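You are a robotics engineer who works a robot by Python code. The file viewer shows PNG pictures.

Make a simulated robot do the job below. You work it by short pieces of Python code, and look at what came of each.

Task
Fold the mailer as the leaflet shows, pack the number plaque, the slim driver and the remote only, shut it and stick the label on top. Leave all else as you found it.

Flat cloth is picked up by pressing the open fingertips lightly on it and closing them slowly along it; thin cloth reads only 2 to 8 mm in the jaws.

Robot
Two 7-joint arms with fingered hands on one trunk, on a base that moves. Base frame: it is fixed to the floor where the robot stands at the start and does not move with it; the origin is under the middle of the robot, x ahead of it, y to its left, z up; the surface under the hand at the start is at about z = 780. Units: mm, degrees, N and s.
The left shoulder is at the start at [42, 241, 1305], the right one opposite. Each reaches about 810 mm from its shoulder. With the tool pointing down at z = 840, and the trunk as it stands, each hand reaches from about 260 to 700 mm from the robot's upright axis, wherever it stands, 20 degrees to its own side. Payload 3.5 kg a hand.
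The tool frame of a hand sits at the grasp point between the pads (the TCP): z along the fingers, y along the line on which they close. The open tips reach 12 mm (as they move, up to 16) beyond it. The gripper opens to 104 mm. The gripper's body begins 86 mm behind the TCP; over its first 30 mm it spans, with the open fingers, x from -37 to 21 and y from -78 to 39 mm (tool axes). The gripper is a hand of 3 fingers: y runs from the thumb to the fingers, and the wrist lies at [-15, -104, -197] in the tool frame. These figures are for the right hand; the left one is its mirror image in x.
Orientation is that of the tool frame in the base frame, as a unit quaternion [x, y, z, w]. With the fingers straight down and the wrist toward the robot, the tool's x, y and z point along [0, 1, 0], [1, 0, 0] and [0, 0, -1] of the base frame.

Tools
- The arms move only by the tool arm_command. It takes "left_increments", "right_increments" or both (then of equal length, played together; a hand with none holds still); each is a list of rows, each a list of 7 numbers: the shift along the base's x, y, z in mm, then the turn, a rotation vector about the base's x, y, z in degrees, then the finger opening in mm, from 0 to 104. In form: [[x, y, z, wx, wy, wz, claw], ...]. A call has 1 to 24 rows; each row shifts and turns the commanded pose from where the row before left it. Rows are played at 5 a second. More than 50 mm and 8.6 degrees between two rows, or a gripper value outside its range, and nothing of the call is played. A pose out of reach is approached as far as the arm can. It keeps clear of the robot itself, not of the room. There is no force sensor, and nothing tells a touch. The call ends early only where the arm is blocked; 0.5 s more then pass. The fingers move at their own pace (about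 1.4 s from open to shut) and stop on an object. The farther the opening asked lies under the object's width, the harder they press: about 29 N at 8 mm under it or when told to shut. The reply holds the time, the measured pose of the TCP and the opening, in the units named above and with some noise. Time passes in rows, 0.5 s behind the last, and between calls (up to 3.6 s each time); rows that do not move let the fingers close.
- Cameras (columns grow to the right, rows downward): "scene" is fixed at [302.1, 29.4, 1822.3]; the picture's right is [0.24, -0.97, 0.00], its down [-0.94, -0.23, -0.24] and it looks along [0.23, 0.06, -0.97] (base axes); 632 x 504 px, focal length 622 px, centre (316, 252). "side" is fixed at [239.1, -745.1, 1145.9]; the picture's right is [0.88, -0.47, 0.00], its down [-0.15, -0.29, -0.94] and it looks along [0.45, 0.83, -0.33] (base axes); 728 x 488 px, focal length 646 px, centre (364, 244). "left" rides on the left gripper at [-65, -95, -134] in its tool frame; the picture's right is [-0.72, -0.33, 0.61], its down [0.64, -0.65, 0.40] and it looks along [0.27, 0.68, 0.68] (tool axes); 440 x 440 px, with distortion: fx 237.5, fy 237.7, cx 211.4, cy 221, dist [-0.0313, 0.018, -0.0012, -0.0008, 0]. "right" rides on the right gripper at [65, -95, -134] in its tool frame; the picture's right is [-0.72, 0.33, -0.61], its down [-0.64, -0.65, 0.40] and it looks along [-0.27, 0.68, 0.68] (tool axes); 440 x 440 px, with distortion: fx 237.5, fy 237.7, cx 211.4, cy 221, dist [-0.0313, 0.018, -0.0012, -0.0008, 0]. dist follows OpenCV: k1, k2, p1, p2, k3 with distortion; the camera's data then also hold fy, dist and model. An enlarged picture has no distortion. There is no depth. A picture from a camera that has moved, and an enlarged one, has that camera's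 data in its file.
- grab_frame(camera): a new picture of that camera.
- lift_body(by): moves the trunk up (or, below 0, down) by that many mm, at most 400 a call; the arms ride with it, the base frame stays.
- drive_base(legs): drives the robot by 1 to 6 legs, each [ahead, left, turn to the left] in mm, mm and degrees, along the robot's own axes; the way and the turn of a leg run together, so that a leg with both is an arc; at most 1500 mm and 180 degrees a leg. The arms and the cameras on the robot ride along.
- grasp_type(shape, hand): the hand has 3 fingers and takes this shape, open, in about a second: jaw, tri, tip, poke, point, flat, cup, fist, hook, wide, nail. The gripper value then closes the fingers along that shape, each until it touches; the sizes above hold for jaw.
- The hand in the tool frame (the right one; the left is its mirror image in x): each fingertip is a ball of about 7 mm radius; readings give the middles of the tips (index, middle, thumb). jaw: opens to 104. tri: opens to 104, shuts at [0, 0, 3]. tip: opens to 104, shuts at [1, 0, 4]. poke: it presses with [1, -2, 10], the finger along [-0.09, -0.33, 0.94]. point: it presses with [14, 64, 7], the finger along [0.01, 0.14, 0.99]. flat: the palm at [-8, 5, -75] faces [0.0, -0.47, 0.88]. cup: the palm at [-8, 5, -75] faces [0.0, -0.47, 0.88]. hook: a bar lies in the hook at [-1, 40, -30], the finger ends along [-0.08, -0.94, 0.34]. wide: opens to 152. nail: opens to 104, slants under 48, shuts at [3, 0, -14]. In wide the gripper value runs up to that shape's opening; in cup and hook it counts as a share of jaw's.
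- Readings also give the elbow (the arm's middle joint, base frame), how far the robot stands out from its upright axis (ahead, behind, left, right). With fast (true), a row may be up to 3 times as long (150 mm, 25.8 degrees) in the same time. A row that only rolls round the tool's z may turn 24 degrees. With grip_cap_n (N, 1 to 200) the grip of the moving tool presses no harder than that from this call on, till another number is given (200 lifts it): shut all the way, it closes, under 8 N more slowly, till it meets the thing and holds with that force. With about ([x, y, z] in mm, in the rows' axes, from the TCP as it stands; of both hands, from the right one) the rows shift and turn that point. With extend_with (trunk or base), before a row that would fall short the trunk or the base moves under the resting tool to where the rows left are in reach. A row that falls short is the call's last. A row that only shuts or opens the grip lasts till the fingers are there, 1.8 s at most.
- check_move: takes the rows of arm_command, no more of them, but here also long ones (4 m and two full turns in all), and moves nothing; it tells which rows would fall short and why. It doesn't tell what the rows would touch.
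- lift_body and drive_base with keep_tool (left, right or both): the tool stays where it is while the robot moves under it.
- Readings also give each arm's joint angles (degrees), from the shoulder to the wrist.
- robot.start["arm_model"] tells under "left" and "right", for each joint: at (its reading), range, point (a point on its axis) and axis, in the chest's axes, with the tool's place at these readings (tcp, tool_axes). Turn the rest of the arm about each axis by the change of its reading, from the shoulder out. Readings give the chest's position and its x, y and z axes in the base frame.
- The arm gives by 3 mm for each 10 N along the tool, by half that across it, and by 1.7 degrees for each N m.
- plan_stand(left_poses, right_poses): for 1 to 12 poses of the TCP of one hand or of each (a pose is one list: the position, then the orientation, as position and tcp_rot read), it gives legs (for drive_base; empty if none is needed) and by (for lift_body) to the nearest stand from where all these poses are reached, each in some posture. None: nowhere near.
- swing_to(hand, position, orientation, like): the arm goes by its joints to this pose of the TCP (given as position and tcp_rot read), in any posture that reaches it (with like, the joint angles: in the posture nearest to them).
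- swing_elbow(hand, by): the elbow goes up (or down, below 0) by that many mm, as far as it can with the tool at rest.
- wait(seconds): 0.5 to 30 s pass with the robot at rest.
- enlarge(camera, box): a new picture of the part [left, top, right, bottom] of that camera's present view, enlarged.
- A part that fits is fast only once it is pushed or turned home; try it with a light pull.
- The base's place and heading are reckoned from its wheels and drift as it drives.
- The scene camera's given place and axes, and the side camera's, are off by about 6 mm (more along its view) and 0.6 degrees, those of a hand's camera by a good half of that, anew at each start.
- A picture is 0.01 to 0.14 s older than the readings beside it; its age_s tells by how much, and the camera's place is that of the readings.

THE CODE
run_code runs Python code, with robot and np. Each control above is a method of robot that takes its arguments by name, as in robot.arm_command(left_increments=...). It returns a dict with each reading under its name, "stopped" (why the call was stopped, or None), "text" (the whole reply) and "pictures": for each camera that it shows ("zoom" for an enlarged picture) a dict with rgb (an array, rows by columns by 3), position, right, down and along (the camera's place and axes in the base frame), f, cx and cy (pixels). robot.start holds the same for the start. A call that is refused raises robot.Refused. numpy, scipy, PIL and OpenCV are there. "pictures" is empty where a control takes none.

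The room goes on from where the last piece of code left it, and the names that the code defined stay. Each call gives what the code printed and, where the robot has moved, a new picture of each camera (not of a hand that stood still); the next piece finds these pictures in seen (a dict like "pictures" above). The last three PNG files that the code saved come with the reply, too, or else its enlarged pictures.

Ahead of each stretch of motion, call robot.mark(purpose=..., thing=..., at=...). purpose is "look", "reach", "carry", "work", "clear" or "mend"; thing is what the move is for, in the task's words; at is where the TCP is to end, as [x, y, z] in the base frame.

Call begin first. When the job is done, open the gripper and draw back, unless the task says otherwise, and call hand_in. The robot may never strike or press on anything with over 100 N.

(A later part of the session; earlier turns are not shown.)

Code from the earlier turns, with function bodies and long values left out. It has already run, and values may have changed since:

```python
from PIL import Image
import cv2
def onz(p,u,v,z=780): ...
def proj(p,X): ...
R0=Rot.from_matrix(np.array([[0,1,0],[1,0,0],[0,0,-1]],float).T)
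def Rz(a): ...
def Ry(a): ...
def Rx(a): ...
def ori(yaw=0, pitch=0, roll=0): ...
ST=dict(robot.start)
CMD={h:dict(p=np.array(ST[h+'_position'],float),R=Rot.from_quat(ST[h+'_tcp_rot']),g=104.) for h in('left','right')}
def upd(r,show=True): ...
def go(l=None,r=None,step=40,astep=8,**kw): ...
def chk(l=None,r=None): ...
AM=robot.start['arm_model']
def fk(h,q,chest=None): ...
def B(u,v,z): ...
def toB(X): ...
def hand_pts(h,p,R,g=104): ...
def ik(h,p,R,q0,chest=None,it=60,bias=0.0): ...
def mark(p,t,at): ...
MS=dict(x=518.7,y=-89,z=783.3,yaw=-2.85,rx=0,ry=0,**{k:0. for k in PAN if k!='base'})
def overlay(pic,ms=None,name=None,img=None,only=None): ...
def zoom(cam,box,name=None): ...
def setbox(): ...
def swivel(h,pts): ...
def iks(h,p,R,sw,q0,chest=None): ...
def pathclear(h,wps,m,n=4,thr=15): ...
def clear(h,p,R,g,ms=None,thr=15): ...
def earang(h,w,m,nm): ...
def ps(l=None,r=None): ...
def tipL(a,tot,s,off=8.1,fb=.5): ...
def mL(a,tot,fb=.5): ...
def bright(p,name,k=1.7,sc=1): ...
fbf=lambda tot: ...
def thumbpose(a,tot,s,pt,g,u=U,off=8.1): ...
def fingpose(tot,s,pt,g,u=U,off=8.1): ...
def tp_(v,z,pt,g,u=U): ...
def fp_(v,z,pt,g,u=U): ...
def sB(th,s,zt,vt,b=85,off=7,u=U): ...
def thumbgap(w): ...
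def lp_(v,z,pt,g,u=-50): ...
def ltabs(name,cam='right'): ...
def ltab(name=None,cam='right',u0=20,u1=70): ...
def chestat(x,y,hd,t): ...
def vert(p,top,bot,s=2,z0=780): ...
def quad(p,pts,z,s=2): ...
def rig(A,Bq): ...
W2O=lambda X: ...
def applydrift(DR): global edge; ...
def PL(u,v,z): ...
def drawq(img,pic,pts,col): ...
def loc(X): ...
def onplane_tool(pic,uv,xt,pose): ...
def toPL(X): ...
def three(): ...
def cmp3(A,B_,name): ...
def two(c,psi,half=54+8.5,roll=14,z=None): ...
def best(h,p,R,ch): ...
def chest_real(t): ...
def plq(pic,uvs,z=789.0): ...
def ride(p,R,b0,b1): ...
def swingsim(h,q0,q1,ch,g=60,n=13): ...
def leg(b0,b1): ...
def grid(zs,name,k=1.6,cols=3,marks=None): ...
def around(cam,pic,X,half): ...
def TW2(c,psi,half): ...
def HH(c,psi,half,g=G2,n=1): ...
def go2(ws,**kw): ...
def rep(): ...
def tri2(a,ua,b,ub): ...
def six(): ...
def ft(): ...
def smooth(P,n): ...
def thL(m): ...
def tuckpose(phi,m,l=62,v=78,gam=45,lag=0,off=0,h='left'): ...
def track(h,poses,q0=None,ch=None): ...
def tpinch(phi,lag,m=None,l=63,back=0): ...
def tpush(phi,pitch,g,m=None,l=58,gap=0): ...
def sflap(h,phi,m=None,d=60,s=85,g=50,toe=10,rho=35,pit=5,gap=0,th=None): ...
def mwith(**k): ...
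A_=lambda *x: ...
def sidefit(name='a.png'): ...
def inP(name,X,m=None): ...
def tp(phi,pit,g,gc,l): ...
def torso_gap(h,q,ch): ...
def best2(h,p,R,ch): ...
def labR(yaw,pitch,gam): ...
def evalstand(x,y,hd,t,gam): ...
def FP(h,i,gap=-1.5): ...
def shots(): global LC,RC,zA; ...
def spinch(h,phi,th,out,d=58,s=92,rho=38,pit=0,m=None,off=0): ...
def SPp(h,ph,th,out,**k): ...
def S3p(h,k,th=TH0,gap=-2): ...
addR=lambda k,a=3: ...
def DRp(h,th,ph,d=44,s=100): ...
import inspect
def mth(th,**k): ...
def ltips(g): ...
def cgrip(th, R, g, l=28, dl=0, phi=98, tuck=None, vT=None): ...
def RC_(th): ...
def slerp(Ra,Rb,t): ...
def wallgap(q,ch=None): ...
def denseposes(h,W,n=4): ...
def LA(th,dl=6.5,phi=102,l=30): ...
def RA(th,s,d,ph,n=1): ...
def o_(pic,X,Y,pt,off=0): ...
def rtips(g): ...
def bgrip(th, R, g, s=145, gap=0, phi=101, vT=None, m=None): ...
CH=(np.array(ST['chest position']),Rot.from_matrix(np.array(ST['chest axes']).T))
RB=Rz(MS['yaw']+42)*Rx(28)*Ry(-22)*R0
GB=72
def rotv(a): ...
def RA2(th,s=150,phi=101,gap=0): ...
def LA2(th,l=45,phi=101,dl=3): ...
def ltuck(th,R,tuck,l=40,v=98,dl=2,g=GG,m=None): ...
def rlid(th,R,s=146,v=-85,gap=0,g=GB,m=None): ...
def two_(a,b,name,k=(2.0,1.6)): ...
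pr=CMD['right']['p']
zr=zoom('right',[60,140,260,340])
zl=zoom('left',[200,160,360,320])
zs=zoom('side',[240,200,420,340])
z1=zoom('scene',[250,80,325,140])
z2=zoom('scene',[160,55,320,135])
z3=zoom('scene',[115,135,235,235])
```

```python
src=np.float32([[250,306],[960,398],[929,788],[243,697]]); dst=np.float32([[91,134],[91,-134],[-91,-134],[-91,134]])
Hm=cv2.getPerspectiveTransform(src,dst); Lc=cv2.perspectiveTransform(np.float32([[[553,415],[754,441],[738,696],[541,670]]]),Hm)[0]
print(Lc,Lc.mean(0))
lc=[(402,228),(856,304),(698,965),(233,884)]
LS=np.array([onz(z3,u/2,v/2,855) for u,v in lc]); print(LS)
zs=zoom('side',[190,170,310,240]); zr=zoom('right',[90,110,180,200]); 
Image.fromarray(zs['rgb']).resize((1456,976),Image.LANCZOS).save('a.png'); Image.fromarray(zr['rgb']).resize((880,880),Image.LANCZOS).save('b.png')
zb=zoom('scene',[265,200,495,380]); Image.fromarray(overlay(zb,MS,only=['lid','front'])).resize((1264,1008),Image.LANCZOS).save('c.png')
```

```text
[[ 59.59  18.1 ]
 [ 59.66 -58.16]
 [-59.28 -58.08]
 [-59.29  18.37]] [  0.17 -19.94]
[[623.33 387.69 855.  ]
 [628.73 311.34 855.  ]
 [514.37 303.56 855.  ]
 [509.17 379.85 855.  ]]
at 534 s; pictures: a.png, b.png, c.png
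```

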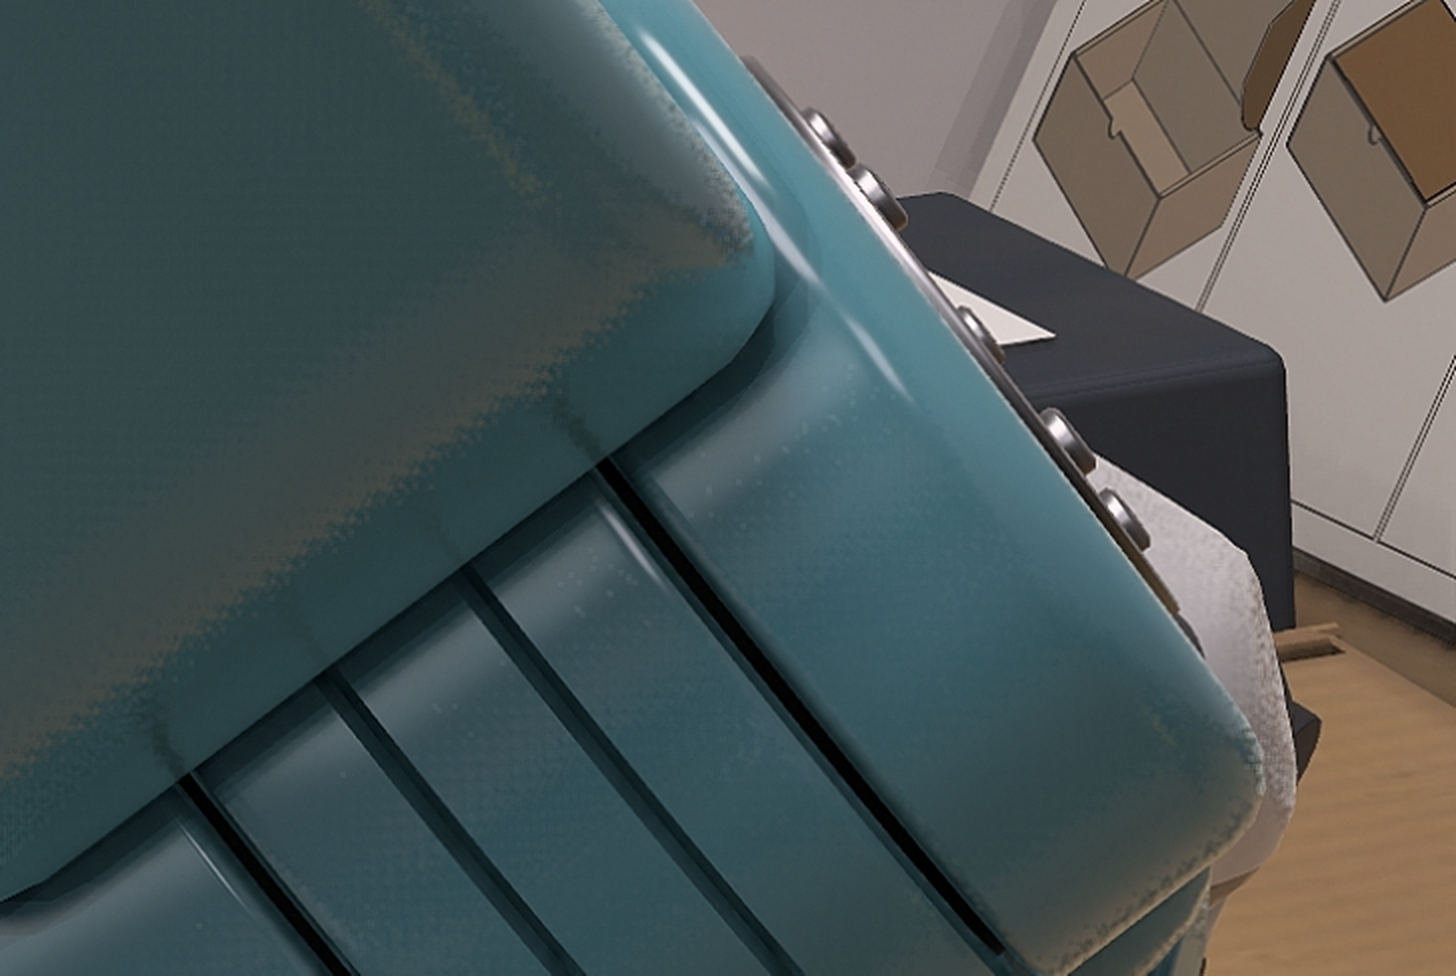

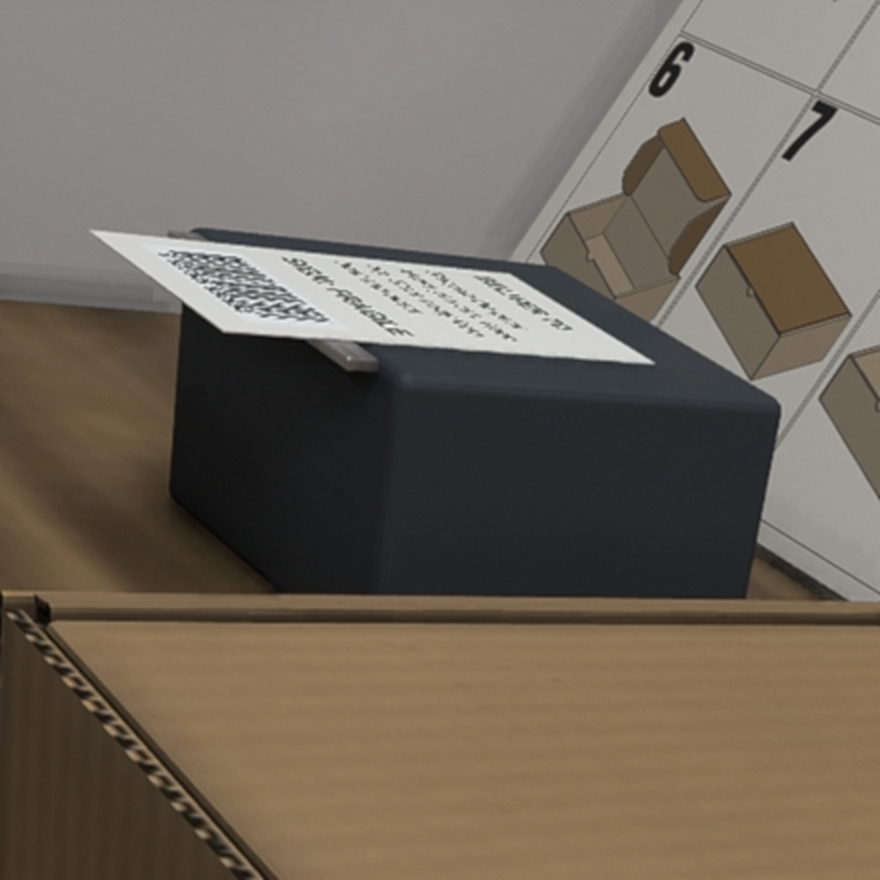

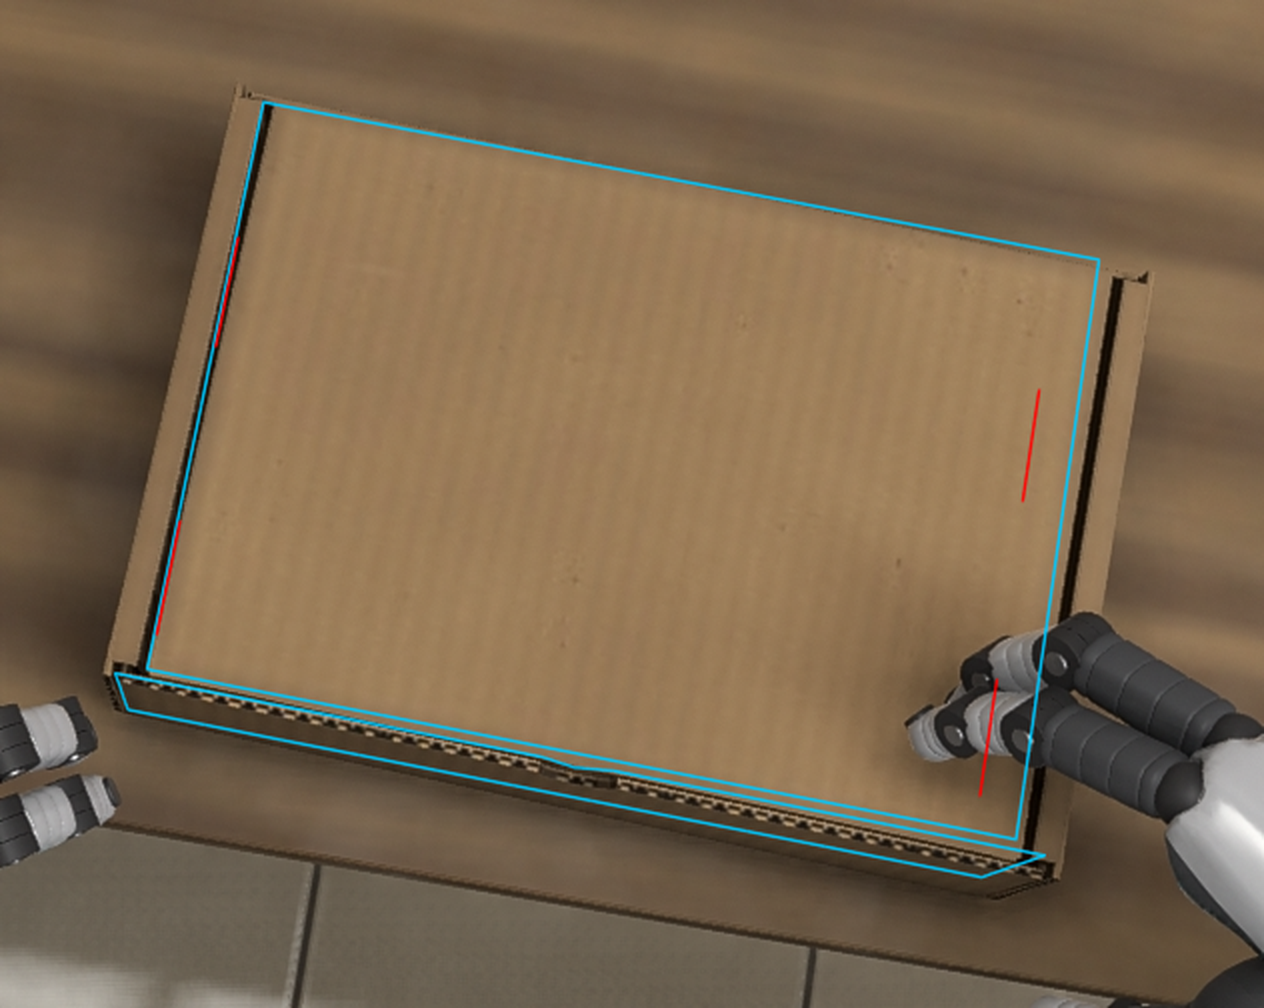

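```python
for nm,a,b in(('nearL',lc[3],(90,230)),('nearR',lc[2],(222,333)),('farR',lc[1],(654,363))):
    X,e,_=tri2(z3,(a[0]/2,a[1]/2),zr,(b[0]/2,b[1]/2)); print(nm,X,e)
X,e,_=tri2(z3,(428,152),zs,(527.5,167.5)); print('farR side',X,e)
bc_=[(238,86),(1152,272),(1058,880),(105,672)]; BC=np.array([onz(zb,u/2,v/2,873) for u,v in bc_]); print(BC,BC.mean(0),[toB(x) for x in BC])
print(ST['chest position'],ST['trunk travel left (down, up)'])
```

```text
nearL [508.51 379.56 856.08] 0.9
nearR [513.8  303.66 855.19] 1.1
farR [627.56 311.4  856.05] 1.7
farR side [628.35 310.92 856.39] 0.2
[[ 586.2   110.6   873.  ]
 [ 595.91 -157.2   873.  ]
 [ 419.99 -163.7   873.  ]
 [ 411.88  104.72  873.  ]] [503.49 -26.4  873.  ] [array([ 85.32, 130.28,  93.  ]), array([  81.19, -137.67,   93.  ]), array([ -94.83, -135.08,   93.  ]), array([-89.08, 133.39,  93.  ])]
[59.8, 60.2, 1317.1] [-410.0, 344.0]
at 534 s; pictures: none, as the robot has not moved
```

```python
MS.update(x=504.0,y=-26.2,yaw=2.0); setbox()
LE=A_(511.2,341.6,855.7); LY=3.9
def pickpose(pit,gam,ins=11):
    R=labR(LY,pit,gam); return LE+Rz(LY).apply([ins,0,0])-R.apply([0,0,3.5]),R
def placepose(pit,gam,h=20,u=-46.5):
    R=labR(MS['yaw'],pit,gam); return B(u,-20,93+h)-R.apply([0,0,3.5]),R
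print(B(0,0,93))
def best3(p,R,ch):
    rng=np.array(AM['left']['range']); bb=(-99,)
    for sw in (10,25,40,55,75):
      for qi in (AM['left']['at'],ST['left_joint angles']):
        q,e=iks('left',p,R,sw,qi,ch)
        if e>1: continue
        mg=np.minimum(q-rng[:,0],rng[:,1]-q).min(); tg=torso_gap('left',q,ch); wg=wallgap(q,ch); sc=min(mg,tg*0.6,wg*0.5)
        if sc>bb[0]: bb=(round(sc),round(mg),tg,wg,sw,np.round(q).astype(int).tolist())
    return bb
for t in(10,-50):
  ch=chestat(39.3,59.6,-2.7,t)
  for pit,gam in((50,20),(50,35),(60,20),(60,35),(68,30)):
    a=pickpose(pit,gam); b=placepose(pit-5,gam)
    print(t,pit,gam,best3(*a,ch),best3(*b,ch),clear('left',*a,10,MS,14)[:70])
```

```text
[504.  -26.2 873. ]
10 50 20 (43, 43, 107, 104, 40, [-8, 20, -2, 77, -8, 26, 39]) (2, 23, 4, 261, 75, [49, 0, -118, 79, 141, 88, -49]) LABEL/t3 -7 PRINTER/m3 6 
10 50 35 (42, 43, 112, 83, 40, [-1, 20, 3, 63, -28, 45, 65]) (13, 34, 21, 198, 55, [34, 11, -96, 80, -67, -63, 137]) LABEL/t3 -7 PRINTER/m3 4 
10 60 20 (42, 49, 129, 85, 55, [-3, 26, -17, 65, 21, 44, 16]) (0, 20, 0, 273, 75, [45, -3, -120, 69, -49, -91, 134]) LABEL/t3 -5 PRINTER/m3 8 
10 60 35 (42, 42, 106, 83, 40, [5, 19, 0, 48, -19, 60, 51]) (12, 25, 20, 233, 75, [43, 5, -116, 70, -65, -79, 147]) TABLETOP/wrist 22 LABEL/t3 -5 PRINTER/m3 6 table/wrist 3
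10 68 30 (37, 37, 135, 91, 75, [12, 28, -38, 39, 27, 71, 25]) (8, 23, 13, 259, 75, [40, 0, -118, 61, -67, -86, 145]) TABLETOP/wrist 6 LABEL/t3 -3 PRINTER/m3 8 table/wrist -24
-50 50 20 (44, 44, 113, 95, 40, [-14, 21, 3, 96, -22, 15, 55]) (10, 19, 17, 252, 75, [56, 3, -116, 95, 144, 96, -57]) LABEL/t3 -7 PRINTER/m3 6 
-50 50 35 (42, 44, 117, 83, 40, [-9, 21, 9, 84, -39, 36, 80]) (21, 33, 35, 205, 75, [53, 12, -114, 96, -49, -81, 134]) LABEL/t3 -7 PRINTER/m3 4 
-50 60 20 (42, 42, 106, 103, 40, [-12, 19, 2, 87, -4, 30, 33]) (9, 28, 15, 232, 55, [40, 6, -104, 88, -60, -87, 116]) LABEL/t3 -5 PRINTER/m3 8 
-50 60 35 (42, 43, 112, 83, 40, [-6, 20, 7, 75, -25, 47, 61]) (8, 37, 13, 189, 55, [37, 14, -99, 89, -72, -70, 130]) TABLETOP/wrist 22 LABEL/t3 -5 PRINTER/m3 6 table/wrist 3
-50 68 30 (42, 42, 106, 97, 40, [-5, 19, 4, 70, -14, 52, 44]) (4, 32, 6, 210, 55, [37, 9, -101, 82, -77, -77, 128]) TABLETOP/wrist 6 LABEL/t3 -3 PRINTER/m3 8 table/wrist -24
at 534 s; pictures: none, as the robot has not moved
```

```python
for t in(10,-50):
  ch=chestat(39.3,59.6,-2.7,t)
  for pit,gam in((55,42),(55,50),(60,45),(58,55)):
    a=pickpose(pit,gam,9); b=placepose(pit,gam,u=-48.5)
    print(t,pit,gam,best3(*a,ch),best3(*b,ch),clear('left',*a,2,MS,14)[:70],'|',clear('left',*b,2,MS,10))
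for pit,gam in((55,35),(55,45),(55,52)):
    a=pickpose(pit,gam,9); b=placepose(pit,gam,u=-48.5)
    chk(l=[(a[0]+A_(-50,-20,10),a[1],34),(a[0],a[1],34),(a[0]+A_(-20,0,90),a[1],0),(b[0]+A_(20,0,70),b[1],0),(b[0],b[1],0)])
```

```text
10 55 42 (32, 44, 158, 65, 75, [11, 33, -33, 46, 13, 61, 47]) (20, 30, 33, 220, 75, [41, 7, -113, 69, 106, 73, -25]) LABEL/t3 -8 PRINTER/m3 6 table/wrist 13 | lid/t3-6
10 55 50 (18, 18, 140, 48, 75, [23, 27, -38, 20, 7, 79, 58]) (29, 32, 49, 210, 75, [39, 9, -109, 64, 95, 68, -13]) TABLETOP/wrist 8 LABEL/t3 -8 PRINTER/m3 5 table/wrist -2 | lid/t1-6 lid/t3-6 front/t1-7 tuck/t1-8 lid/t2-9
10 60 45 (23, 23, 138, 58, 75, [20, 28, -37, 25, 11, 77, 49]) (25, 29, 42, 225, 75, [39, 6, -112, 62, 97, 74, -19]) TABLETOP/wrist 4 LABEL/t3 -7 PRINTER/m3 6 table/wrist -11 | lid/t1-5 lid/t3-5 front/t1-6 tuck/t1-7 lid/t2-7
10 58 55 (-99,) (31, 31, 52, 215, 75, [37, 8, -106, 57, 84, 68, -3]) TABLETOP/wrist -15 LABEL/t3 -7 PRINTER/m3 5 table/wrist -22 | lid/t1-0 front/t1-3 tuck/t1-3 lid/t2-5 lid/t3-5 front/t2-8 tuck/t2-8
-50 55 42 (32, 44, 119, 65, 40, [-4, 21, 8, 73, -34, 50, 76]) (16, 39, 26, 174, 55, [36, 16, -95, 88, 100, 63, -41]) LABEL/t3 -8 PRINTER/m3 6 table/wrist 13 | lid/t3-6
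-50 55 50 (24, 32, 68, 48, 10, [8, 9, 32, 63, -64, 73, 91]) (28, 37, 47, 180, 75, [47, 16, -110, 85, 102, 69, -27]) TABLETOP/wrist 8 LABEL/t3 -8 PRINTER/m3 5 table/wrist -2 | lid/t1-6 lid/t3-6 front/t1-7 tuck/t1-8 lid/t2-9
-50 60 45 (29, 30, 59, 58, 10, [6, 7, 32, 64, -60, 71, 83]) (22, 34, 36, 194, 75, [47, 13, -113, 83, 104, 75, -32]) TABLETOP/wrist 4 LABEL/t3 -7 PRINTER/m3 6 table/wrist -11 | lid/t1-5 lid/t3-5 front/t1-6 tuck/t1-7 lid/t2-7
-50 58 55 (19, 34, 86, 38, 10, [13, 12, 31, 51, -61, 81, 87]) (36, 39, 60, 177, 75, [45, 16, -107, 80, 92, 66, -18]) TABLETOP/wrist -15 LABEL/t3 -7 PRINTER/m3 5 table/wrist -22 | lid/t1-0 front/t1-3 tuck/t1-3 lid/t2-5 lid/t3-5 front/t2-8 tuck/t2-8
left hand would fall short: row 4, 5 (row 4: the arm would meet the robot's body; short by 116.0 mm and 0.0 degrees; another posture of the arm reaches the last pose; with extend_with the robot looks for a place from which the rows are in reach)
left fingertips at the last pose, as now bent (base frame): [[474.0, -53.0, 924.0], [482.0, -38.0, 919.0], [436.0, -48.0, 866.0]]
left hand would fall short: row 4, 5 (row 4: the arm would meet the robot's body; short by 67.0 mm and 0.0 degrees; another posture of the arm reaches the last pose; with extend_with the robot looks for a place from which the rows are in reach)
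left fingertips at the last pose, as now bent (base frame): [[473.0, -52.0, 924.0], [483.0, -39.0, 918.0], [436.0, -48.0, 866.0]]
left hand would fall short: row 4, 5 (row 4: the arm would meet the robot's body; short by 95.0 mm and 0.0 degrees; another posture of the arm reaches the last pose; with extend_with the robot looks for a place from which the rows are in reach)
left fingertips at the last pose, as now bent (base frame): [[473.0, -51.0, 925.0], [484.0, -40.0, 918.0], [436.0, -48.0, 866.0]]
at 534 s; pictures: scene, side
```

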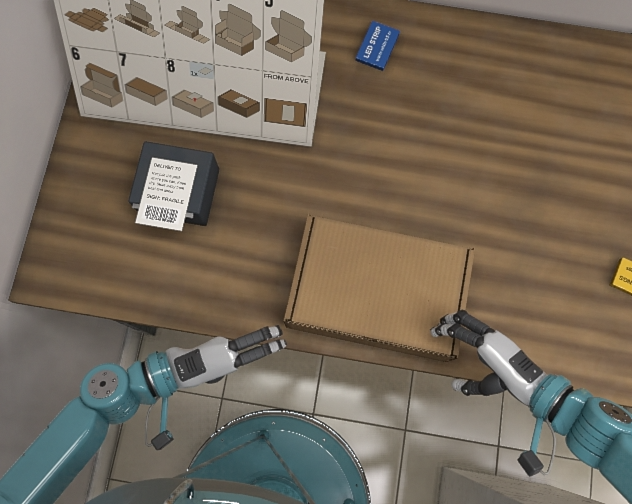

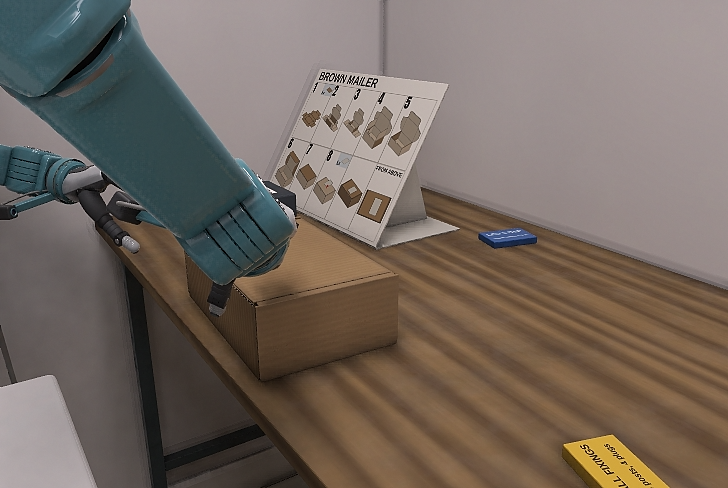

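```python
PIT,GAMm=58,40
RK=labR(LY,PIT,GAMm); lb=Rz(LY).apply
pK=LE+lb([9.5,6,5.5])-RK.apply([0,0,3.5])
p0,R_0=CMD['left']['p'],CMD['left']['R']
WK=[(pK+lb([-95,-95,28]),slerp(R_0,RK,0.6),40),(pK+lb([-48,-14,4]),RK,36),(pK+lb([-30,0,0]),RK,36),(pK,RK,36,3)]
print(np.degrees((RK*R_0.inv()).magnitude()),pK)
pathclear('left',WK,MS,n=3,thr=10)
T_=track('left',denseposes('left',WK,3))
for r in T_: q=np.array(r[0],float); print(r,wallgap(q),torso_gap('left',q,CH),np.round(fk('left',q)[2][[3,5]]).tolist(),round(swivel('left',fk('left',q)[2])))
chk(l=WK);
```

```text
35.57839814927895 [517.85 350.32 862.62]
   [-15. 365.  85.] LABEL/m3 19 
   [ -9. 370.  84.] LABEL/m3 16 
   [ -3. 375.  83.] LABEL/m3 14 table/wrist 10
   [  7. 375.  83.] LABEL/m3 14 table/wrist 10
   [ 17. 375.  83.] LABEL/t3 9 table/wrist 10
   [ 27. 376.  83.] LABEL/t3 3 PRINTER/m3 17 table/wrist 10
([-21, 16, -7, 97, 124, -41, -115], np.float64(0.1), 8, 39) 116 69 [[1.0, 383.0, 1039.0], [251.0, 338.0, 921.0]] 31
([-19, 15, -1, 92, 131, -46, -115], np.float64(0.1), 7, 33) 119 83 [[11.0, 381.0, 1035.0], [262.0, 370.0, 912.0]] 34
([-16, 15, 4, 86, 136, -50, -115], np.float64(0.0), 6, 28) 119 85 [[26.0, 383.0, 1032.0], [273.0, 402.0, 902.0]] 36
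([-13, 15, 7, 79, 140, -53, -115], np.float64(0.0), 7, 24) 111 87 [[41.0, 383.0, 1029.0], [279.0, 425.0, 888.0]] 37
([-10, 14, 10, 71, 143, -57, -116], np.float64(0.0), 8, 21) 95 83 [[55.0, 379.0, 1026.0], [278.0, 440.0, 868.0]] 36
([-5, 15, 12, 62, 146, -61, -116], np.float64(0.1), 9, 18) 75 89 [[81.0, 384.0, 1025.0], [290.0, 461.0, 856.0]] 35
([-4, 15, 12, 60, 146, -62, -116], np.float64(0.2), 2, 18) 75 89 [[86.0, 384.0, 1025.0], [292.0, 462.0, 852.0]] 35
([-2, 16, 12, 57, 146, -63, -116], np.float64(0.3), 2, 18) 66 94 [[97.0, 388.0, 1026.0], [299.0, 471.0, 851.0]] 35
([0, 16, 12, 54, 146, -64, -116], np.float64(0.0), 3, 18) 66 94 [[107.0, 388.0, 1027.0], [305.0, 472.0, 848.0]] 34
([2, 17, 11, 52, 146, -64, -117], np.float64(0.3), 2, 18) 63 99 [[117.0, 392.0, 1029.0], [316.0, 476.0, 850.0]] 34
([4, 17, 11, 50, 146, -64, -117], np.float64(0.0), 3, 18) 63 99 [[127.0, 391.0, 1030.0], [325.0, 477.0, 851.0]] 32
([6, 17, 10, 47, 145, -65, -117], np.float64(0.0), 3, 19) 67 99 [[137.0, 390.0, 1031.0], [332.0, 474.0, 847.0]] 31
every row is in reach
left fingertips at the last pose, as now bent (base frame): [[536.0, 344.0, 893.0], [545.0, 358.0, 888.0], [502.0, 347.0, 833.0]]
at 534 s; pictures: scene, side
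```

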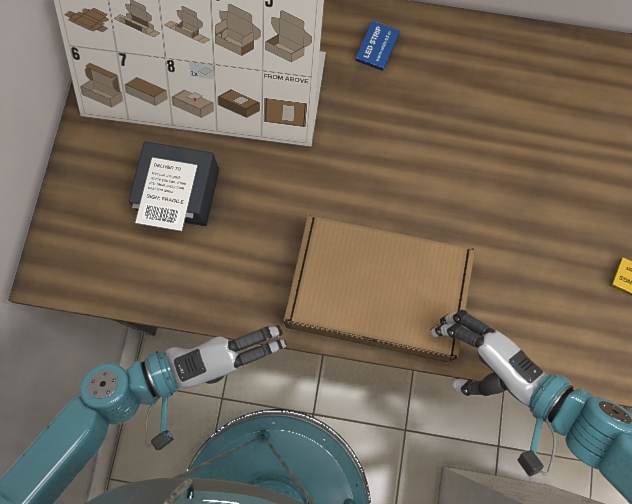

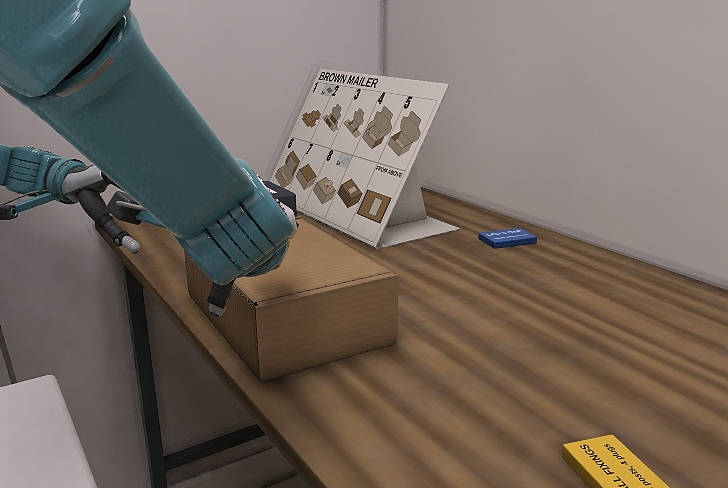

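```python
qn=np.array(ST['left_joint angles'],float)
def simswing(qa,qb,g,n=11,extra=None):
    for t in np.linspace(0,1,n):
        q=qa+(qb-qa)*t; p,R,pts=fk('left',q)
        print('  ',round(t,1),np.round(p),np.round(np.degrees((R*RK.inv()).as_rotvec())),wallgap(q),torso_gap('left',q,CH),clear('left',p,R,g,MS,30)[:90])
for off,sw in(((-60,-10,10),40),((-70,-30,30),45)):
    pP=pK+lb(off); qb,e=iks('left',pP,RK,sw,[0,16,12,54,-34,64,64]); print(off,np.round(qb),e)
    simswing(qn,qb,55)
```

```text
(-60, -10, 10) [ -9.  16.  11.  66. -31.  60.  64.] 1.936425016517193e-13
   0.0 [365. 123. 882.] [ 26.  -2. -24.] 109 49 
   0.1 [391. 172. 830.] [ 30.  12. -16.] 110 64 TABLETOP/t3 20 table/t3 20
   0.2 [418. 231. 797.] [32. 21. -4.] 110 74 TABLETOP/t3 -8 table/t3 -10
   0.3 [443. 291. 784.] [32. 25.  9.] 111 84 TABLETOP/t3 -8 LABEL/m1 37 table/t3 -22
   0.4 [465. 345. 789.] [30. 24. 21.] 112 91 TABLETOP/t3 -8 LABEL/m2 16 PRINTER/m3 39 table/t3 -19
   0.5 [483. 385. 808.] [26. 19. 30.] 112 93 TABLETOP/t3 -3 LABEL/i2 -5 PRINTER/m3 21 table/t3 -3
   0.6 [496. 407. 835.] [21. 11. 33.] 113 93 TABLETOP/t3 19 LABEL/i3 17 PRINTER/i3 11 table/t3 19
   0.7 [501. 410. 860.] [16.  3. 31.] 113 93 LABEL/i3 32 PRINTER/i3 29 
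   0.8 [498. 394. 877.] [11. -2. 24.] 100 94 LABEL/t3 19 
   0.9 [484. 368. 881.] [ 5. -4. 13.] 86 94 LABEL/t3 30 table/wrist 25
   1.0 [459. 336. 873.] [ 0. -0.  0.] 73 94 LABEL/m3 39 table/wrist 20
(-70, -30, 30) [-14.  18.   6.  76. -25.  52.  61.] 4.854385141948362e-13
   0.0 [365. 123. 882.] [ 26.  -2. -24.] 109 49 
   0.1 [385. 165. 836.] [ 29.  11. -17.] 109 62 TABLETOP/t3 26 table/t3 25 earFL/i3-30 sideL/i3-30
   0.2 [407. 214. 805.] [31. 20. -7.] 108 71 TABLETOP/t3 -2 table/t3 -2
   0.3 [429. 266. 792.] [31. 25.  5.] 108 79 TABLETOP/t3 -8 table/t3 -14
   0.4 [450. 313. 796.] [28. 24. 16.] 107 87 TABLETOP/t3 -8 LABEL/m2 28 table/t3 -12
   0.5 [468. 350. 812.] [25. 20. 24.] 107 94 TABLETOP/t3 2 LABEL/m2 6 PRINTER/m3 37 table/t3 2
   0.6 [482. 371. 837.] [20. 14. 28.] 106 98 TABLETOP/t3 23 LABEL/i3 -5 PRINTER/m3 26 table/t3 23
   0.7 [488. 376. 863.] [15.  6. 27.] 106 99 LABEL/m3 24 PRINTER/m3 36 
   0.8 [486. 365. 884.] [ 9.  1. 22.] 105 100 LABEL/t3 31 
   0.9 [473. 343. 895.] [ 5. -2. 12.] 105 101 
   1.0 [450. 316. 893.] [-0.  0.  0.] 93 102
at 534 s; pictures: none, as the robot has not moved
```

```python
def minclear(qa,qb,g,n=13):
    out=[]; P=[]
    for t in np.linspace(0,1,n):
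        q=qa+(qb-qa)*t; p,R,pts=fk('left',q); P.append(p); H=hand_pts('left',p,R,g); out.append((wallgap(q),torso_gap('left',q,CH),(H[:,2]-H[:,3]).min(),clear('left',p,R,g,MS,25)[:40]))
    P=np.array(P); return min(o[0] for o in out),min(o[1] for o in out),round(min(o[2] for o in out)),round(np.linalg.norm(np.diff(P,axis=0),axis=1).sum()),np.round(P.min(0)),np.round(P.max(0)),[o[3] for o in out if o[3]]
for So,Sr,Eo,Er in(((25,50,45),(-40,40),(-60,-40,60),(45,25)),((30,55,60),(-35,35),(-60,-40,70),(42,20)),((25,45,70),(-40,40),(-60,-30,80),(48,28)),((30,60,40),(-30,32),(-55,-40,45),(35,18))):
    pS=p0+A_(*So); RS=Rz(Sr[0])*Ry(-Sr[1])*R0; qa=np.array(track('left',[(pS,RS)])[0][0],float)
    pE=pK+A_(*Eo); RE2=labR(LY,*Er)
    for sw in(40,):
        qb,e=iks('left',pE,RE2,sw,[-10,16,8,84,-30,40,60]); print(So,Sr,Eo,Er,qa,np.round(qb),minclear(qa,qb,45))
```

```text
(25, 50, 45) (-40, 40) (-60, -40, 60) (45, 25) [-12.  48. -38. 120. 108.  11. -81.] [-25.  18.   5. 106. -48.  14.  82.] (-8, 25, 892, 217, array([390., 169., 923.]), array([468., 310., 981.]), [])
(30, 55, 60) (-35, 35) (-60, -40, 70) (42, 20) [  0.  56. -53. 127. 133.  28. -97.] [-26.  20.   2. 113.  76.  -5. -43.] (-27, 17, 903, 243, array([390., 165., 933.]), array([473., 310., 995.]), [])
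(25, 45, 70) (-40, 40) (-60, -30, 80) (48, 28) [ -6.  54. -46. 125. 119.  18. -88.] [-24.  17.  10. 106. -50.  21.  86.] (-24, 16, 912, 292, array([385., 166., 943.]), array([ 476.,  320., 1040.]), [])
(30, 60, 40) (-30, 32) (-55, -40, 45) (35, 18) [  -1.   53.  -53.  125.  136.   33. -101.] [-23.  22.  -0. 112.  18. -10.  17.] (-18, 18, 881, 282, array([394., 165., 908.]), array([ 469.,  310., 1003.]), [])
at 534 s; pictures: none, as the robot has not moved
```

```python
for So,Eo,Er,sw in(((30,30,100),(-85,-45,40),(52,35),35),((30,30,100),(-70,-30,70),(50,32),35),((40,35,120),(-70,-30,70),(52,35),35),((35,35,130),(-75,-30,50),(55,38),35),((35,35,130),(-65,-15,35),(58,40),35)):
    pS=p0+A_(*So); qa=np.array(track('left',[(pS,R_0)])[0][0],float)
    pE=pK+A_(*Eo); RE2=labR(LY,*Er)
    qb,e=iks('left',pE,RE2,sw,[-10,16,8,84,-30,40,60]); print(So,Eo,Er,qa,np.round(qb),np.round(pS),np.round(pE),minclear(qa,qb,45))
    print('    then',[(r[0],wallgap(np.array(r[0],float))) for r in track('left',[(pK+lb([-35,0,0]),RK),(pK,RK)],q0=qb)])
```

```text
(30, 30, 100) (-85, -45, 40) (52, 35) [-17.  36. -16. 120. 108. -22. -84.] [-22.  10.  14.  92. -44.  42.  74.] [395. 153. 980.] [433. 305. 903.] (30, 54, 862, 339, array([397., 154., 903.]), array([502., 350., 982.]), [])
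    then [([-1, 14, 16, 56, -38, 65, 65], 66), ([7, 16, 14, 47, -39, 66, 65], 62)]
(30, 30, 100) (-70, -30, 70) (50, 32) [-17.  36. -16. 120. 108. -22. -84.] [-23.  11.  15. 101. -52.  34.  86.] [395. 153. 980.] [448. 320. 933.] (30, 54, 901, 310, array([397., 154., 933.]), array([501., 341., 988.]), [])
    then [([0, 13, 19, 56, -43, 66, 67], 63), ([7, 14, 18, 47, -44, 67, 66], 64)]
(40, 35, 120) (-70, -30, 70) (52, 35) [-15.  40. -17. 122. 106. -19. -78.] [-21.  11.  16.  97. -49.  39.  83.] [ 405.  158. 1000.] [448. 320. 933.] (15, 62, 892, 329, array([406., 160., 933.]), array([ 513.,  347., 1006.]), [])
    then [([0, 13, 19, 56, -42, 66, 67], 63), ([7, 14, 18, 47, -43, 67, 66], 64)]
(35, 35, 130) (-75, -30, 50) (55, 38) [-15.  43. -18. 125. 105. -16. -75.] [-18.  11.  16.  87. -43.  49.  76.] [ 400.  158. 1010.] [443. 320. 913.] (4, 58, 855, 378, array([402., 159., 913.]), array([ 523.,  362., 1011.]), [])
    then [([-1, 14, 17, 56, -40, 65, 66], 62), ([7, 15, 16, 47, -41, 66, 65], 63)]
(35, 35, 130) (-65, -15, 35) (58, 40) [-15.  43. -18. 125. 105. -16. -75.] [-12.  13.  17.  75. -39.  58.  71.] [ 400.  158. 1010.] [453. 335. 898.] (4, 58, 825, 430, array([402., 159., 898.]), array([ 539.,  394., 1011.]), [])
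    then [([-1, 14, 16, 56, -39, 65, 66], 66), ([7, 15, 15, 47, -40, 66, 65], 66)]
at 534 s; pictures: none, as the robot has not moved
```

```python
for So,Eo,Er,sw in(((45,10,70),(-70,-30,70),(50,32),35),((55,15,80),(-70,-30,70),(50,32),35),((50,15,75),(-70,-40,80),(48,30),32),((40,10,60),(-70,-40,85),(48,30),32)):
    pS=p0+A_(*So); qa=np.array(track('left',[(pS,R_0)])[0][0],float)
    pE=pK+A_(*Eo); RE2=labR(LY,*Er)
    qb,e=iks('left',pE,RE2,sw,[-10,16,8,84,-30,40,60]); print(So,Eo,Er,qa,np.round(qb),np.round(pS),np.round(pE),minclear(qa,qb,55))
    pathclear('left',[(pS,R_0,55)],MS,thr=15)
    print('    then',[(r[0],wallgap(np.array(r[0],float)),torso_gap('left',np.array(r[0],float),CH)) for r in track('left',[(pK+lb([-35,0,0]),RK),(pK,RK)],q0=qb)])
```

```text
(45, 10, 70) (-70, -30, 70) (50, 32) [-13.  30. -19. 112. 108. -24. -89.] [-23.  11.  15. 101. -52.  34.  86.] [410. 133. 950.] [448. 320. 933.] (59, 60, 887, 318, array([411., 136., 920.]), array([505., 338., 971.]), [])
    then [([0, 13, 19, 56, -43, 66, 67], 63, 82), ([7, 14, 18, 47, -44, 67, 66], 64, 87)]
(55, 15, 80) (-70, -30, 70) (50, 32) [-11.  32. -19. 113. 108. -23. -86.] [-23.  11.  15. 101. -52.  34.  86.] [420. 138. 960.] [448. 320. 933.] (52, 71, 897, 314, array([424., 142., 933.]), array([513., 337., 979.]), [])
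    then [([0, 13, 19, 56, -43, 66, 67], 63, 82), ([7, 14, 18, 47, -44, 67, 66], 64, 87)]
(50, 15, 75) (-70, -40, 80) (48, 30) [-12.  31. -19. 112. 108. -24. -88.] [-24.  10.  14. 107. -62.  29.  94.] [415. 138. 955.] [448. 310. 943.] (55, 64, 896, 294, array([416., 140., 929.]), array([503., 321., 983.]), [])
    then [([0, 11, 23, 56, -47, 68, 69], 62, 74), ([8, 13, 22, 47, -47, 68, 67], 59, 84)]
(40, 10, 60) (-70, -40, 85) (48, 30) [-14.  28. -18. 111. 110. -26. -93.] [-25.  10.  15. 108. -63.  28.  96.] [405. 133. 940.] [448. 310. 948.] (67, 58, 883, 305, array([407., 132., 915.]), array([497., 323., 981.]), [])
    then [([0, 11, 23, 56, -47, 68, 69], 62, 74), ([8, 12, 22, 47, -48, 68, 67], 68, 79)]
at 534 s; pictures: none, as the robot has not moved
```

```python
qk=np.array([8,13,22,47,-47,68,67.]); qk,e=ik('left',pK,RK,qk)
RP=labR(MS['yaw'],55,GAMm); pP=B(-48,-14,93+21)-RP.apply([0,0,3.5])
def rep_(T_):
    for r in T_: q=np.array(r[0],float); print('  ',r,wallgap(q),torso_gap('left',q,CH),np.round(fk('left',q)[0]),round(swivel('left',fk('left',q)[2])))
mid=A_(490,190,965)
T_=track('left',[(pK+A_(-10,0,45),RK),(pK+A_(-20,-50,95),RK),(mid,RK)],q0=qk); rep_(T_)
qm=np.array(T_[-1][0],float)
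for sw in(55,70,85):
    q=qm.copy(); gaps=[]
    for s_ in np.linspace(swivel('left',fk('left',qm)[2]),sw,6): q,e=iks('left',mid,RK,s_,q); gaps.append(wallgap(q))
    print(sw,gaps,np.round(fk('left',q)[2][3]-fk('left',qm)[2][3]))
    rep_(track('left',[(A_(480,60,975),RP),(pP+A_(15,0,70),RP),(pP,RP),(pP+A_(-30,25,5),RP)],q0=q))
```

```text
([-1, 12, 21, 68, -48, 59, 77], np.float64(0.0), 21, 35) 64 78 [511. 350. 911.] 23
   ([-10, 8, 17, 90, -53, 47, 85], np.float64(0.2), 12, 31) 114 56 [495. 298. 957.] 20
   ([-13, -2, 7, 98, -61, 37, 82], np.float64(0.0), 3, 21) 207 -2 [488. 191. 960.] 0
55 [206, 168, 132, 98, 68, 44] [ 62. 169.  43.]
   ([-3, 15, -35, 100, 46, 16, -16], np.float64(0.0), 5, 38) 144 9 [483.  60. 980.] 15
   ([-2, 0, -40, 88, 42, 19, -24], np.float64(0.0), 4, 23) 225 -63 [464. -39. 957.] -5
   ([4, 1, -48, 71, 39, 35, -14], np.float64(0.1), 10, 24) 226 -48 [456. -44. 904.] 2
   ([-2, 6, -47, 80, 40, 34, -15], np.float64(0.1), 9, 29) 196 -44 [430. -16. 908.] 1
70 [206, 158, 113, 73, 42, 20] [ 99. 196.  67.]
   ([6, 25, -50, 100, 74, 28, -35], np.float64(0.0), 5, 44) 105 36 [482.  63. 976.] 33
   ([8, 8, -54, 88, 72, 30, -42], np.float64(0.0), 4, 31) 194 -23 [473. -39. 965.] 14
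   ([12, 7, -64, 71, 62, 43, -25], np.float64(0.2), 10, 30) 204 -22 [451. -45. 898.] 20
   ([7, 13, -63, 80, 63, 43, -27], np.float64(0.1), 9, 36) 169 -22 [426. -14. 902.] 19
85 [206, 148, 95, 52, 22, 9] [142. 211.  93.]
   ([21, 32, -72, 100, 90, 44, -39], np.float64(0.0), 5, 44) 84 52 [476.  56. 973.] 53
   ([21, 15, -74, 88, 90, 46, -46], np.float64(0.0), 4, 38) 169 10 [466. -38. 958.] 36
   ([21, 10, -79, 71, 79, 53, -29], np.float64(0.2), 10, 33) 196 3 [454. -42. 899.] 37
   ([17, 16, -80, 80, 79, 54, -32], np.float64(0.0), 9, 39) 162 -8 [417. -20. 900.] 35
at 534 s; pictures: none, as the robot has not moved
```

```python
for lift in((-15,-15,90),(-15,-50,110)):
  qa=np.array(track('left',[(pK+A_(-5,0,45),RK),(pK+A_(*lift),RK)],q0=qk)[-1][0],float)
  for sw in(70,85):
    pH=pP+A_(10,0,105); qb,e=iks('left',pH,RP,sw,[41,7,-113,80,106,60,-25]); print(lift,sw,qa,np.round(qb),minclear(qa,qb,2))
    if sw==85 and lift[1]==-50: simswing(qa,qb,2,9)
    rep_(track('left',[(pP+A_(10,0,50),RP),(pP,RP),(pP+A_(-30,25,5),RP)],q0=qb))
```

```text
(-15, -15, 90) 70 [ -7.  12.  20.  84. -51.  51.  85.] [  48.   17. -105.   97.  116.   71.  -47.] (74, 48, 882, 662, array([464., -42., 954.]), array([ 526.,  339., 1221.]), [])
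   ([44, 13, -107, 84, 110, 71, -37], np.float64(0.0), 7, 36) 192 35 [466. -43. 949.] 70
   ([39, 9, -110, 71, 105, 73, -28], np.float64(0.0), 7, 32) 209 23 [450. -38. 894.] 70
   ([38, 14, -111, 80, 104, 76, -32], np.float64(0.1), 9, 36) 182 0 [423. -18. 903.] 68
(-15, -15, 90) 85 [ -7.  12.  20.  84. -51.  51.  85.] [  58.   13. -118.   97.  124.   82.  -41.] (74, 50, 882, 738, array([464., -60., 954.]), array([ 523.,  339., 1254.]), [])
   ([53, 9, -120, 84, 119, 81, -33], np.float64(0.0), 7, 27) 214 35 [466. -44. 954.] 85
   ([47, 5, -123, 71, 116, 81, -25], np.float64(0.0), 7, 24) 231 26 [453. -42. 900.] 85
   ([46, 10, -124, 80, 114, 85, -29], np.float64(0.1), 9, 23) 204 0 [423. -17. 902.] 82
(-15, -50, 110) 70 [-10.  10.  16.  93. -54.  44.  88.] [  48.   17. -105.   97.  116.   71.  -47.] (111, 48, 901, 641, array([464., -48., 972.]), array([ 513.,  301., 1229.]), [])
   ([44, 13, -107, 84, 110, 71, -37], np.float64(0.0), 7, 36) 192 35 [466. -43. 949.] 70
   ([39, 9, -110, 71, 105, 73, -28], np.float64(0.0), 7, 32) 209 23 [450. -38. 894.] 70
   ([38, 14, -111, 80, 104, 76, -32], np.float64(0.1), 9, 36) 182 0 [423. -18. 903.] 68
(-15, -50, 110) 85 [-10.  10.  16.  93. -54.  44.  88.] [  58.   13. -118.   97.  124.   82.  -41.] (111, 48, 901, 723, array([448., -65., 972.]), array([ 512.,  301., 1264.]), [])
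   0.0 [502. 301. 972.] [ 1.  0. -0.] 111 66 
   0.1 [ 510.  188. 1078.] [-11. -19. -13.] 154 59 
   0.2 [ 487.  117. 1171.] [-26. -33. -20.] 166 50 
   0.4 [ 461.   74. 1235.] [-40. -40. -23.] 177 49 
   0.5 [ 448.   41. 1264.] [-51. -37. -22.] 185 54 
   0.6 [ 449.    1. 1255.] [-54. -28. -19.] 192 58 
   0.8 [ 454.  -43. 1205.] [-46. -16. -14.] 196 60 
   0.9 [ 458.  -67. 1115.] [-27.  -4.  -8.] 197 60 
   1.0 [ 464.  -40. 1001.] [-0.  3. -2.] 195 50 
   ([53, 9, -120, 84, 119, 81, -33], np.float64(0.0), 7, 27) 214 35 [466. -44. 954.] 85
   ([47, 5, -123, 71, 116, 81, -25], np.float64(0.0), 7, 24) 231 26 [453. -42. 900.] 85
   ([46, 10, -124, 80, 114, 85, -29], np.float64(0.1), 9, 23) 204 0 [423. -17. 902.] 82
at 534 s; pictures: none, as the robot has not moved
```

```python
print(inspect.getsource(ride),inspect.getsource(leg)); b0=np.array(ST['robot x, y, heading'],float)
ql=np.array(track('left',[(pK+A_(-5,0,45),RK),(pK+A_(-15,0,75),RK)],q0=qk)[-1][0],float)
for b1 in((-10,-40,-2.7),(-30,-30,-2.7),(-20,-50,-12),(0,-50,-20),(-20,-20,-20),(10,-20,-25),(20,20,-28)):
    ch=chestat(*b1,10); pl_,Rl_,_=fk('left',ql,ch)
    T_=track('left',[((pl_+pP+A_(10,0,90))/2,slerp(Rl_,RP,0.5)),(pP+A_(10,0,85),RP),(pP,RP),(pP+A_(-30,25,5),RP)],q0=ql,ch=ch)
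    print(b1,np.round(pl_),[(r[1],r[3],torso_gap('left',np.array(r[0],float),ch)) for r in T_],T_[2][0],best3(pP,RP,ch),best2('right',B(40,-20,100),ori(30,5),ch))
```

```text
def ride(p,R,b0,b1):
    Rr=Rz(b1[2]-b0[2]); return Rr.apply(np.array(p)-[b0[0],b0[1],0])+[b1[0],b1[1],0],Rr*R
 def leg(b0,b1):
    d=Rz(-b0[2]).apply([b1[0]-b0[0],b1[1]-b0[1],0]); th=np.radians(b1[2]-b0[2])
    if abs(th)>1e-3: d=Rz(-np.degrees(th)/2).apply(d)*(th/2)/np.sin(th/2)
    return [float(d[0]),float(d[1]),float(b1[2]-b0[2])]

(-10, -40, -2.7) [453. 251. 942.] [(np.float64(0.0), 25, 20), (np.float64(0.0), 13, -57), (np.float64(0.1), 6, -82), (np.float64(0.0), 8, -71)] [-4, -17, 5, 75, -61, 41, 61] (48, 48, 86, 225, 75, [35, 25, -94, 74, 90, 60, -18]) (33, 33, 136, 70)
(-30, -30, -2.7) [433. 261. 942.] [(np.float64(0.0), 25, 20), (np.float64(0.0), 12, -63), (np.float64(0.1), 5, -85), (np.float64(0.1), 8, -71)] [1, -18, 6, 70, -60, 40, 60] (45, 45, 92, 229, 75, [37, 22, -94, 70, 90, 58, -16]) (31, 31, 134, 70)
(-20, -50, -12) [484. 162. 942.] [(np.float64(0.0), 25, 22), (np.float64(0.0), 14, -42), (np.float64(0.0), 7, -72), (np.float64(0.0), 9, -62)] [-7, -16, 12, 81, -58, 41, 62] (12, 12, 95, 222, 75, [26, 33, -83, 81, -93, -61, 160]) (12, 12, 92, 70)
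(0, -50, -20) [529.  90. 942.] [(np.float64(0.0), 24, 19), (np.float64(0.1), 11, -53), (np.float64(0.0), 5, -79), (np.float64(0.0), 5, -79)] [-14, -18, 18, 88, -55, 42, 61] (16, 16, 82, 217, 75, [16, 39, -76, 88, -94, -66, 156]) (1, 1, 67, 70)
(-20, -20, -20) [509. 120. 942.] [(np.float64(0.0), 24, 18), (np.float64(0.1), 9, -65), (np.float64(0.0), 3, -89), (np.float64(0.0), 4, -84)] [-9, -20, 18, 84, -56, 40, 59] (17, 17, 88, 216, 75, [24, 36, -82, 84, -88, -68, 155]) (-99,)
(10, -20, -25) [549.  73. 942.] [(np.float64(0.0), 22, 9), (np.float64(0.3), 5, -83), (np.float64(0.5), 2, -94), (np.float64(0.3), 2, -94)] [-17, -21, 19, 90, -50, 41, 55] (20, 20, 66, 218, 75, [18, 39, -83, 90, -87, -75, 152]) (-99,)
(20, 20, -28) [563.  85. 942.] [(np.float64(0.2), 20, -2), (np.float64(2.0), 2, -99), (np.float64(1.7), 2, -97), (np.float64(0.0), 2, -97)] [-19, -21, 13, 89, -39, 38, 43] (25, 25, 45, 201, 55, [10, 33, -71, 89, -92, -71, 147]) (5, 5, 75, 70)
at 534 s; pictures: none, as the robot has not moved
```

```python
pS=p0+A_(50,15,75); pE=pK+A_(-70,-40,80); RE2=labR(LY,48,30)
mark('reach','label',pK)
r=go(l=[(pS,R_0,45)],step=45); qa=np.array(ST['left_joint angles'],float); print(r['left_elbow'],wallgap(qa))
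qb,e=iks('left',pE,RE2,32,[-10,16,8,84,-30,40,60]); mc=minclear(qa,qb,45); print(np.round(qb),mc)
assert mc[0]>25 and mc[2]>880 and not mc[-1]
r=robot.swing_to(hand='left',position=[float(x) for x in pE],orientation=[float(x) for x in RE2.as_quat()],like=[float(x) for x in qb])
CMD['left']['p'],CMD['left']['R']=pE.copy(),RE2
upd(r); print(r['left_elbow'],r['stopped'],r['stands out'])
WK=[(pK+lb([-48,-10,18]),slerp(RE2,RK,0.75),36),(pK+lb([-32,0,0]),RK,36),(pK,RK,36,3)]
pathclear('left',WK[:2],MS,n=3,thr=8)
rep_(track('left',[w[:2] for w in WK]))
```

```text
left t 534.6 [414.5 137.7 956.2] err [-0.25 -0.17  0.84] rot [ 0.1  -0.15  0.11] g 47.7 q [-12  32 -20 113 110 -23 -88]
right t 534.6 [ 416.1 -144.   897. ] err [-0.61  0.85  0.13] rot [ 0.38 -0.05  0.09] g 73.1 q [  61   60 -109   93   16   23   70]
[57.4, 452.3, 1057.3] 52
[-24.  10.  14. 107. -62.  29.  94.] (52, 63, 905, 294, array([416., 138., 934.]), array([503., 319., 986.]), [])
left t 538.4 [448.4 310.  941.6] err [ 0.55 -0.32 -1.02] rot [-0.14 -0.02 -0.03] g 45.6 q [-25  12  13 107 -58  27  92]
right t 538.4 [ 415.8 -144.1  896.9] err [-0.91  0.75  0.03] rot [ 0.38 -0.05  0.09] g 73.1 q [  62   61 -109   94   16   23   70]
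[-20.1, 371.9, 1041.3] None [456.0, 240.0, 410.0, 559.0]
   [ -5. 375.  83.] LABEL/m3 14 
   ([-8, 10, 21, 73, -47, 56, 74], np.float64(0.0), 19, 33) 74 68 [475. 345. 885.] 27
   ([0, 12, 21, 56, -45, 67, 68], np.float64(0.1), 17, 35) 63 78 [483. 347. 863.] 25
   ([7, 13, 20, 48, -46, 67, 67], np.float64(0.1), 8, 36) 66 83 [517. 348. 861.] 20
at 538 s; pictures: scene, left, side
```

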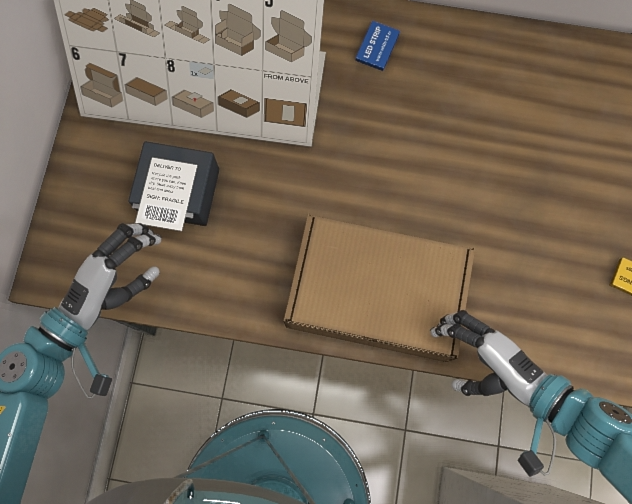

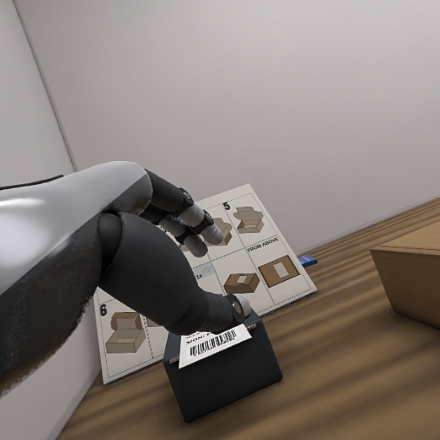

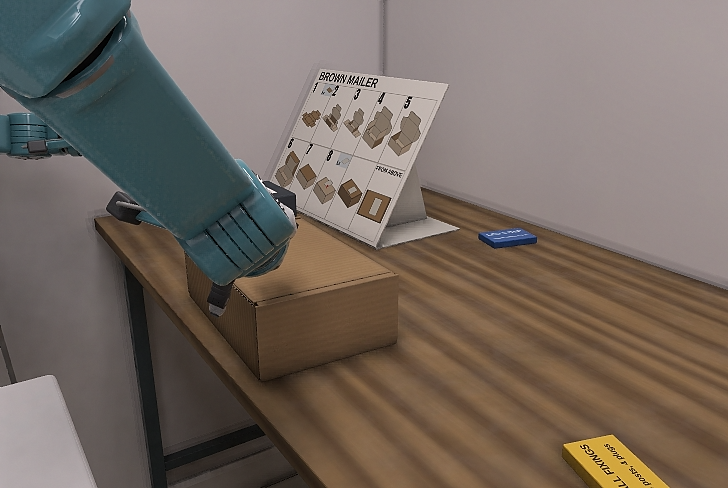

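```python
zl=zoom('left',[155,290,275,410])
im=Image.fromarray(np.clip(zl['rgb']*1.5,0,255).astype('uint8')).resize((880,880),Image.LANCZOS)
from PIL import ImageDraw
d=ImageDraw.Draw(im)
for X in (LE+lb([0,38.3,0]),LE+lb([0,-38.3,0])):
    u,v=proj(zl,X)*2; d.ellipse([u-4,v-4,u+4,v+4],outline=(255,0,0)); print(u,v)
im.save('a.png')
```

```text
177.96028202395598 552.5219896234173
699.5011738062792 327.201006562929
at 538 s; pictures: a.png
```

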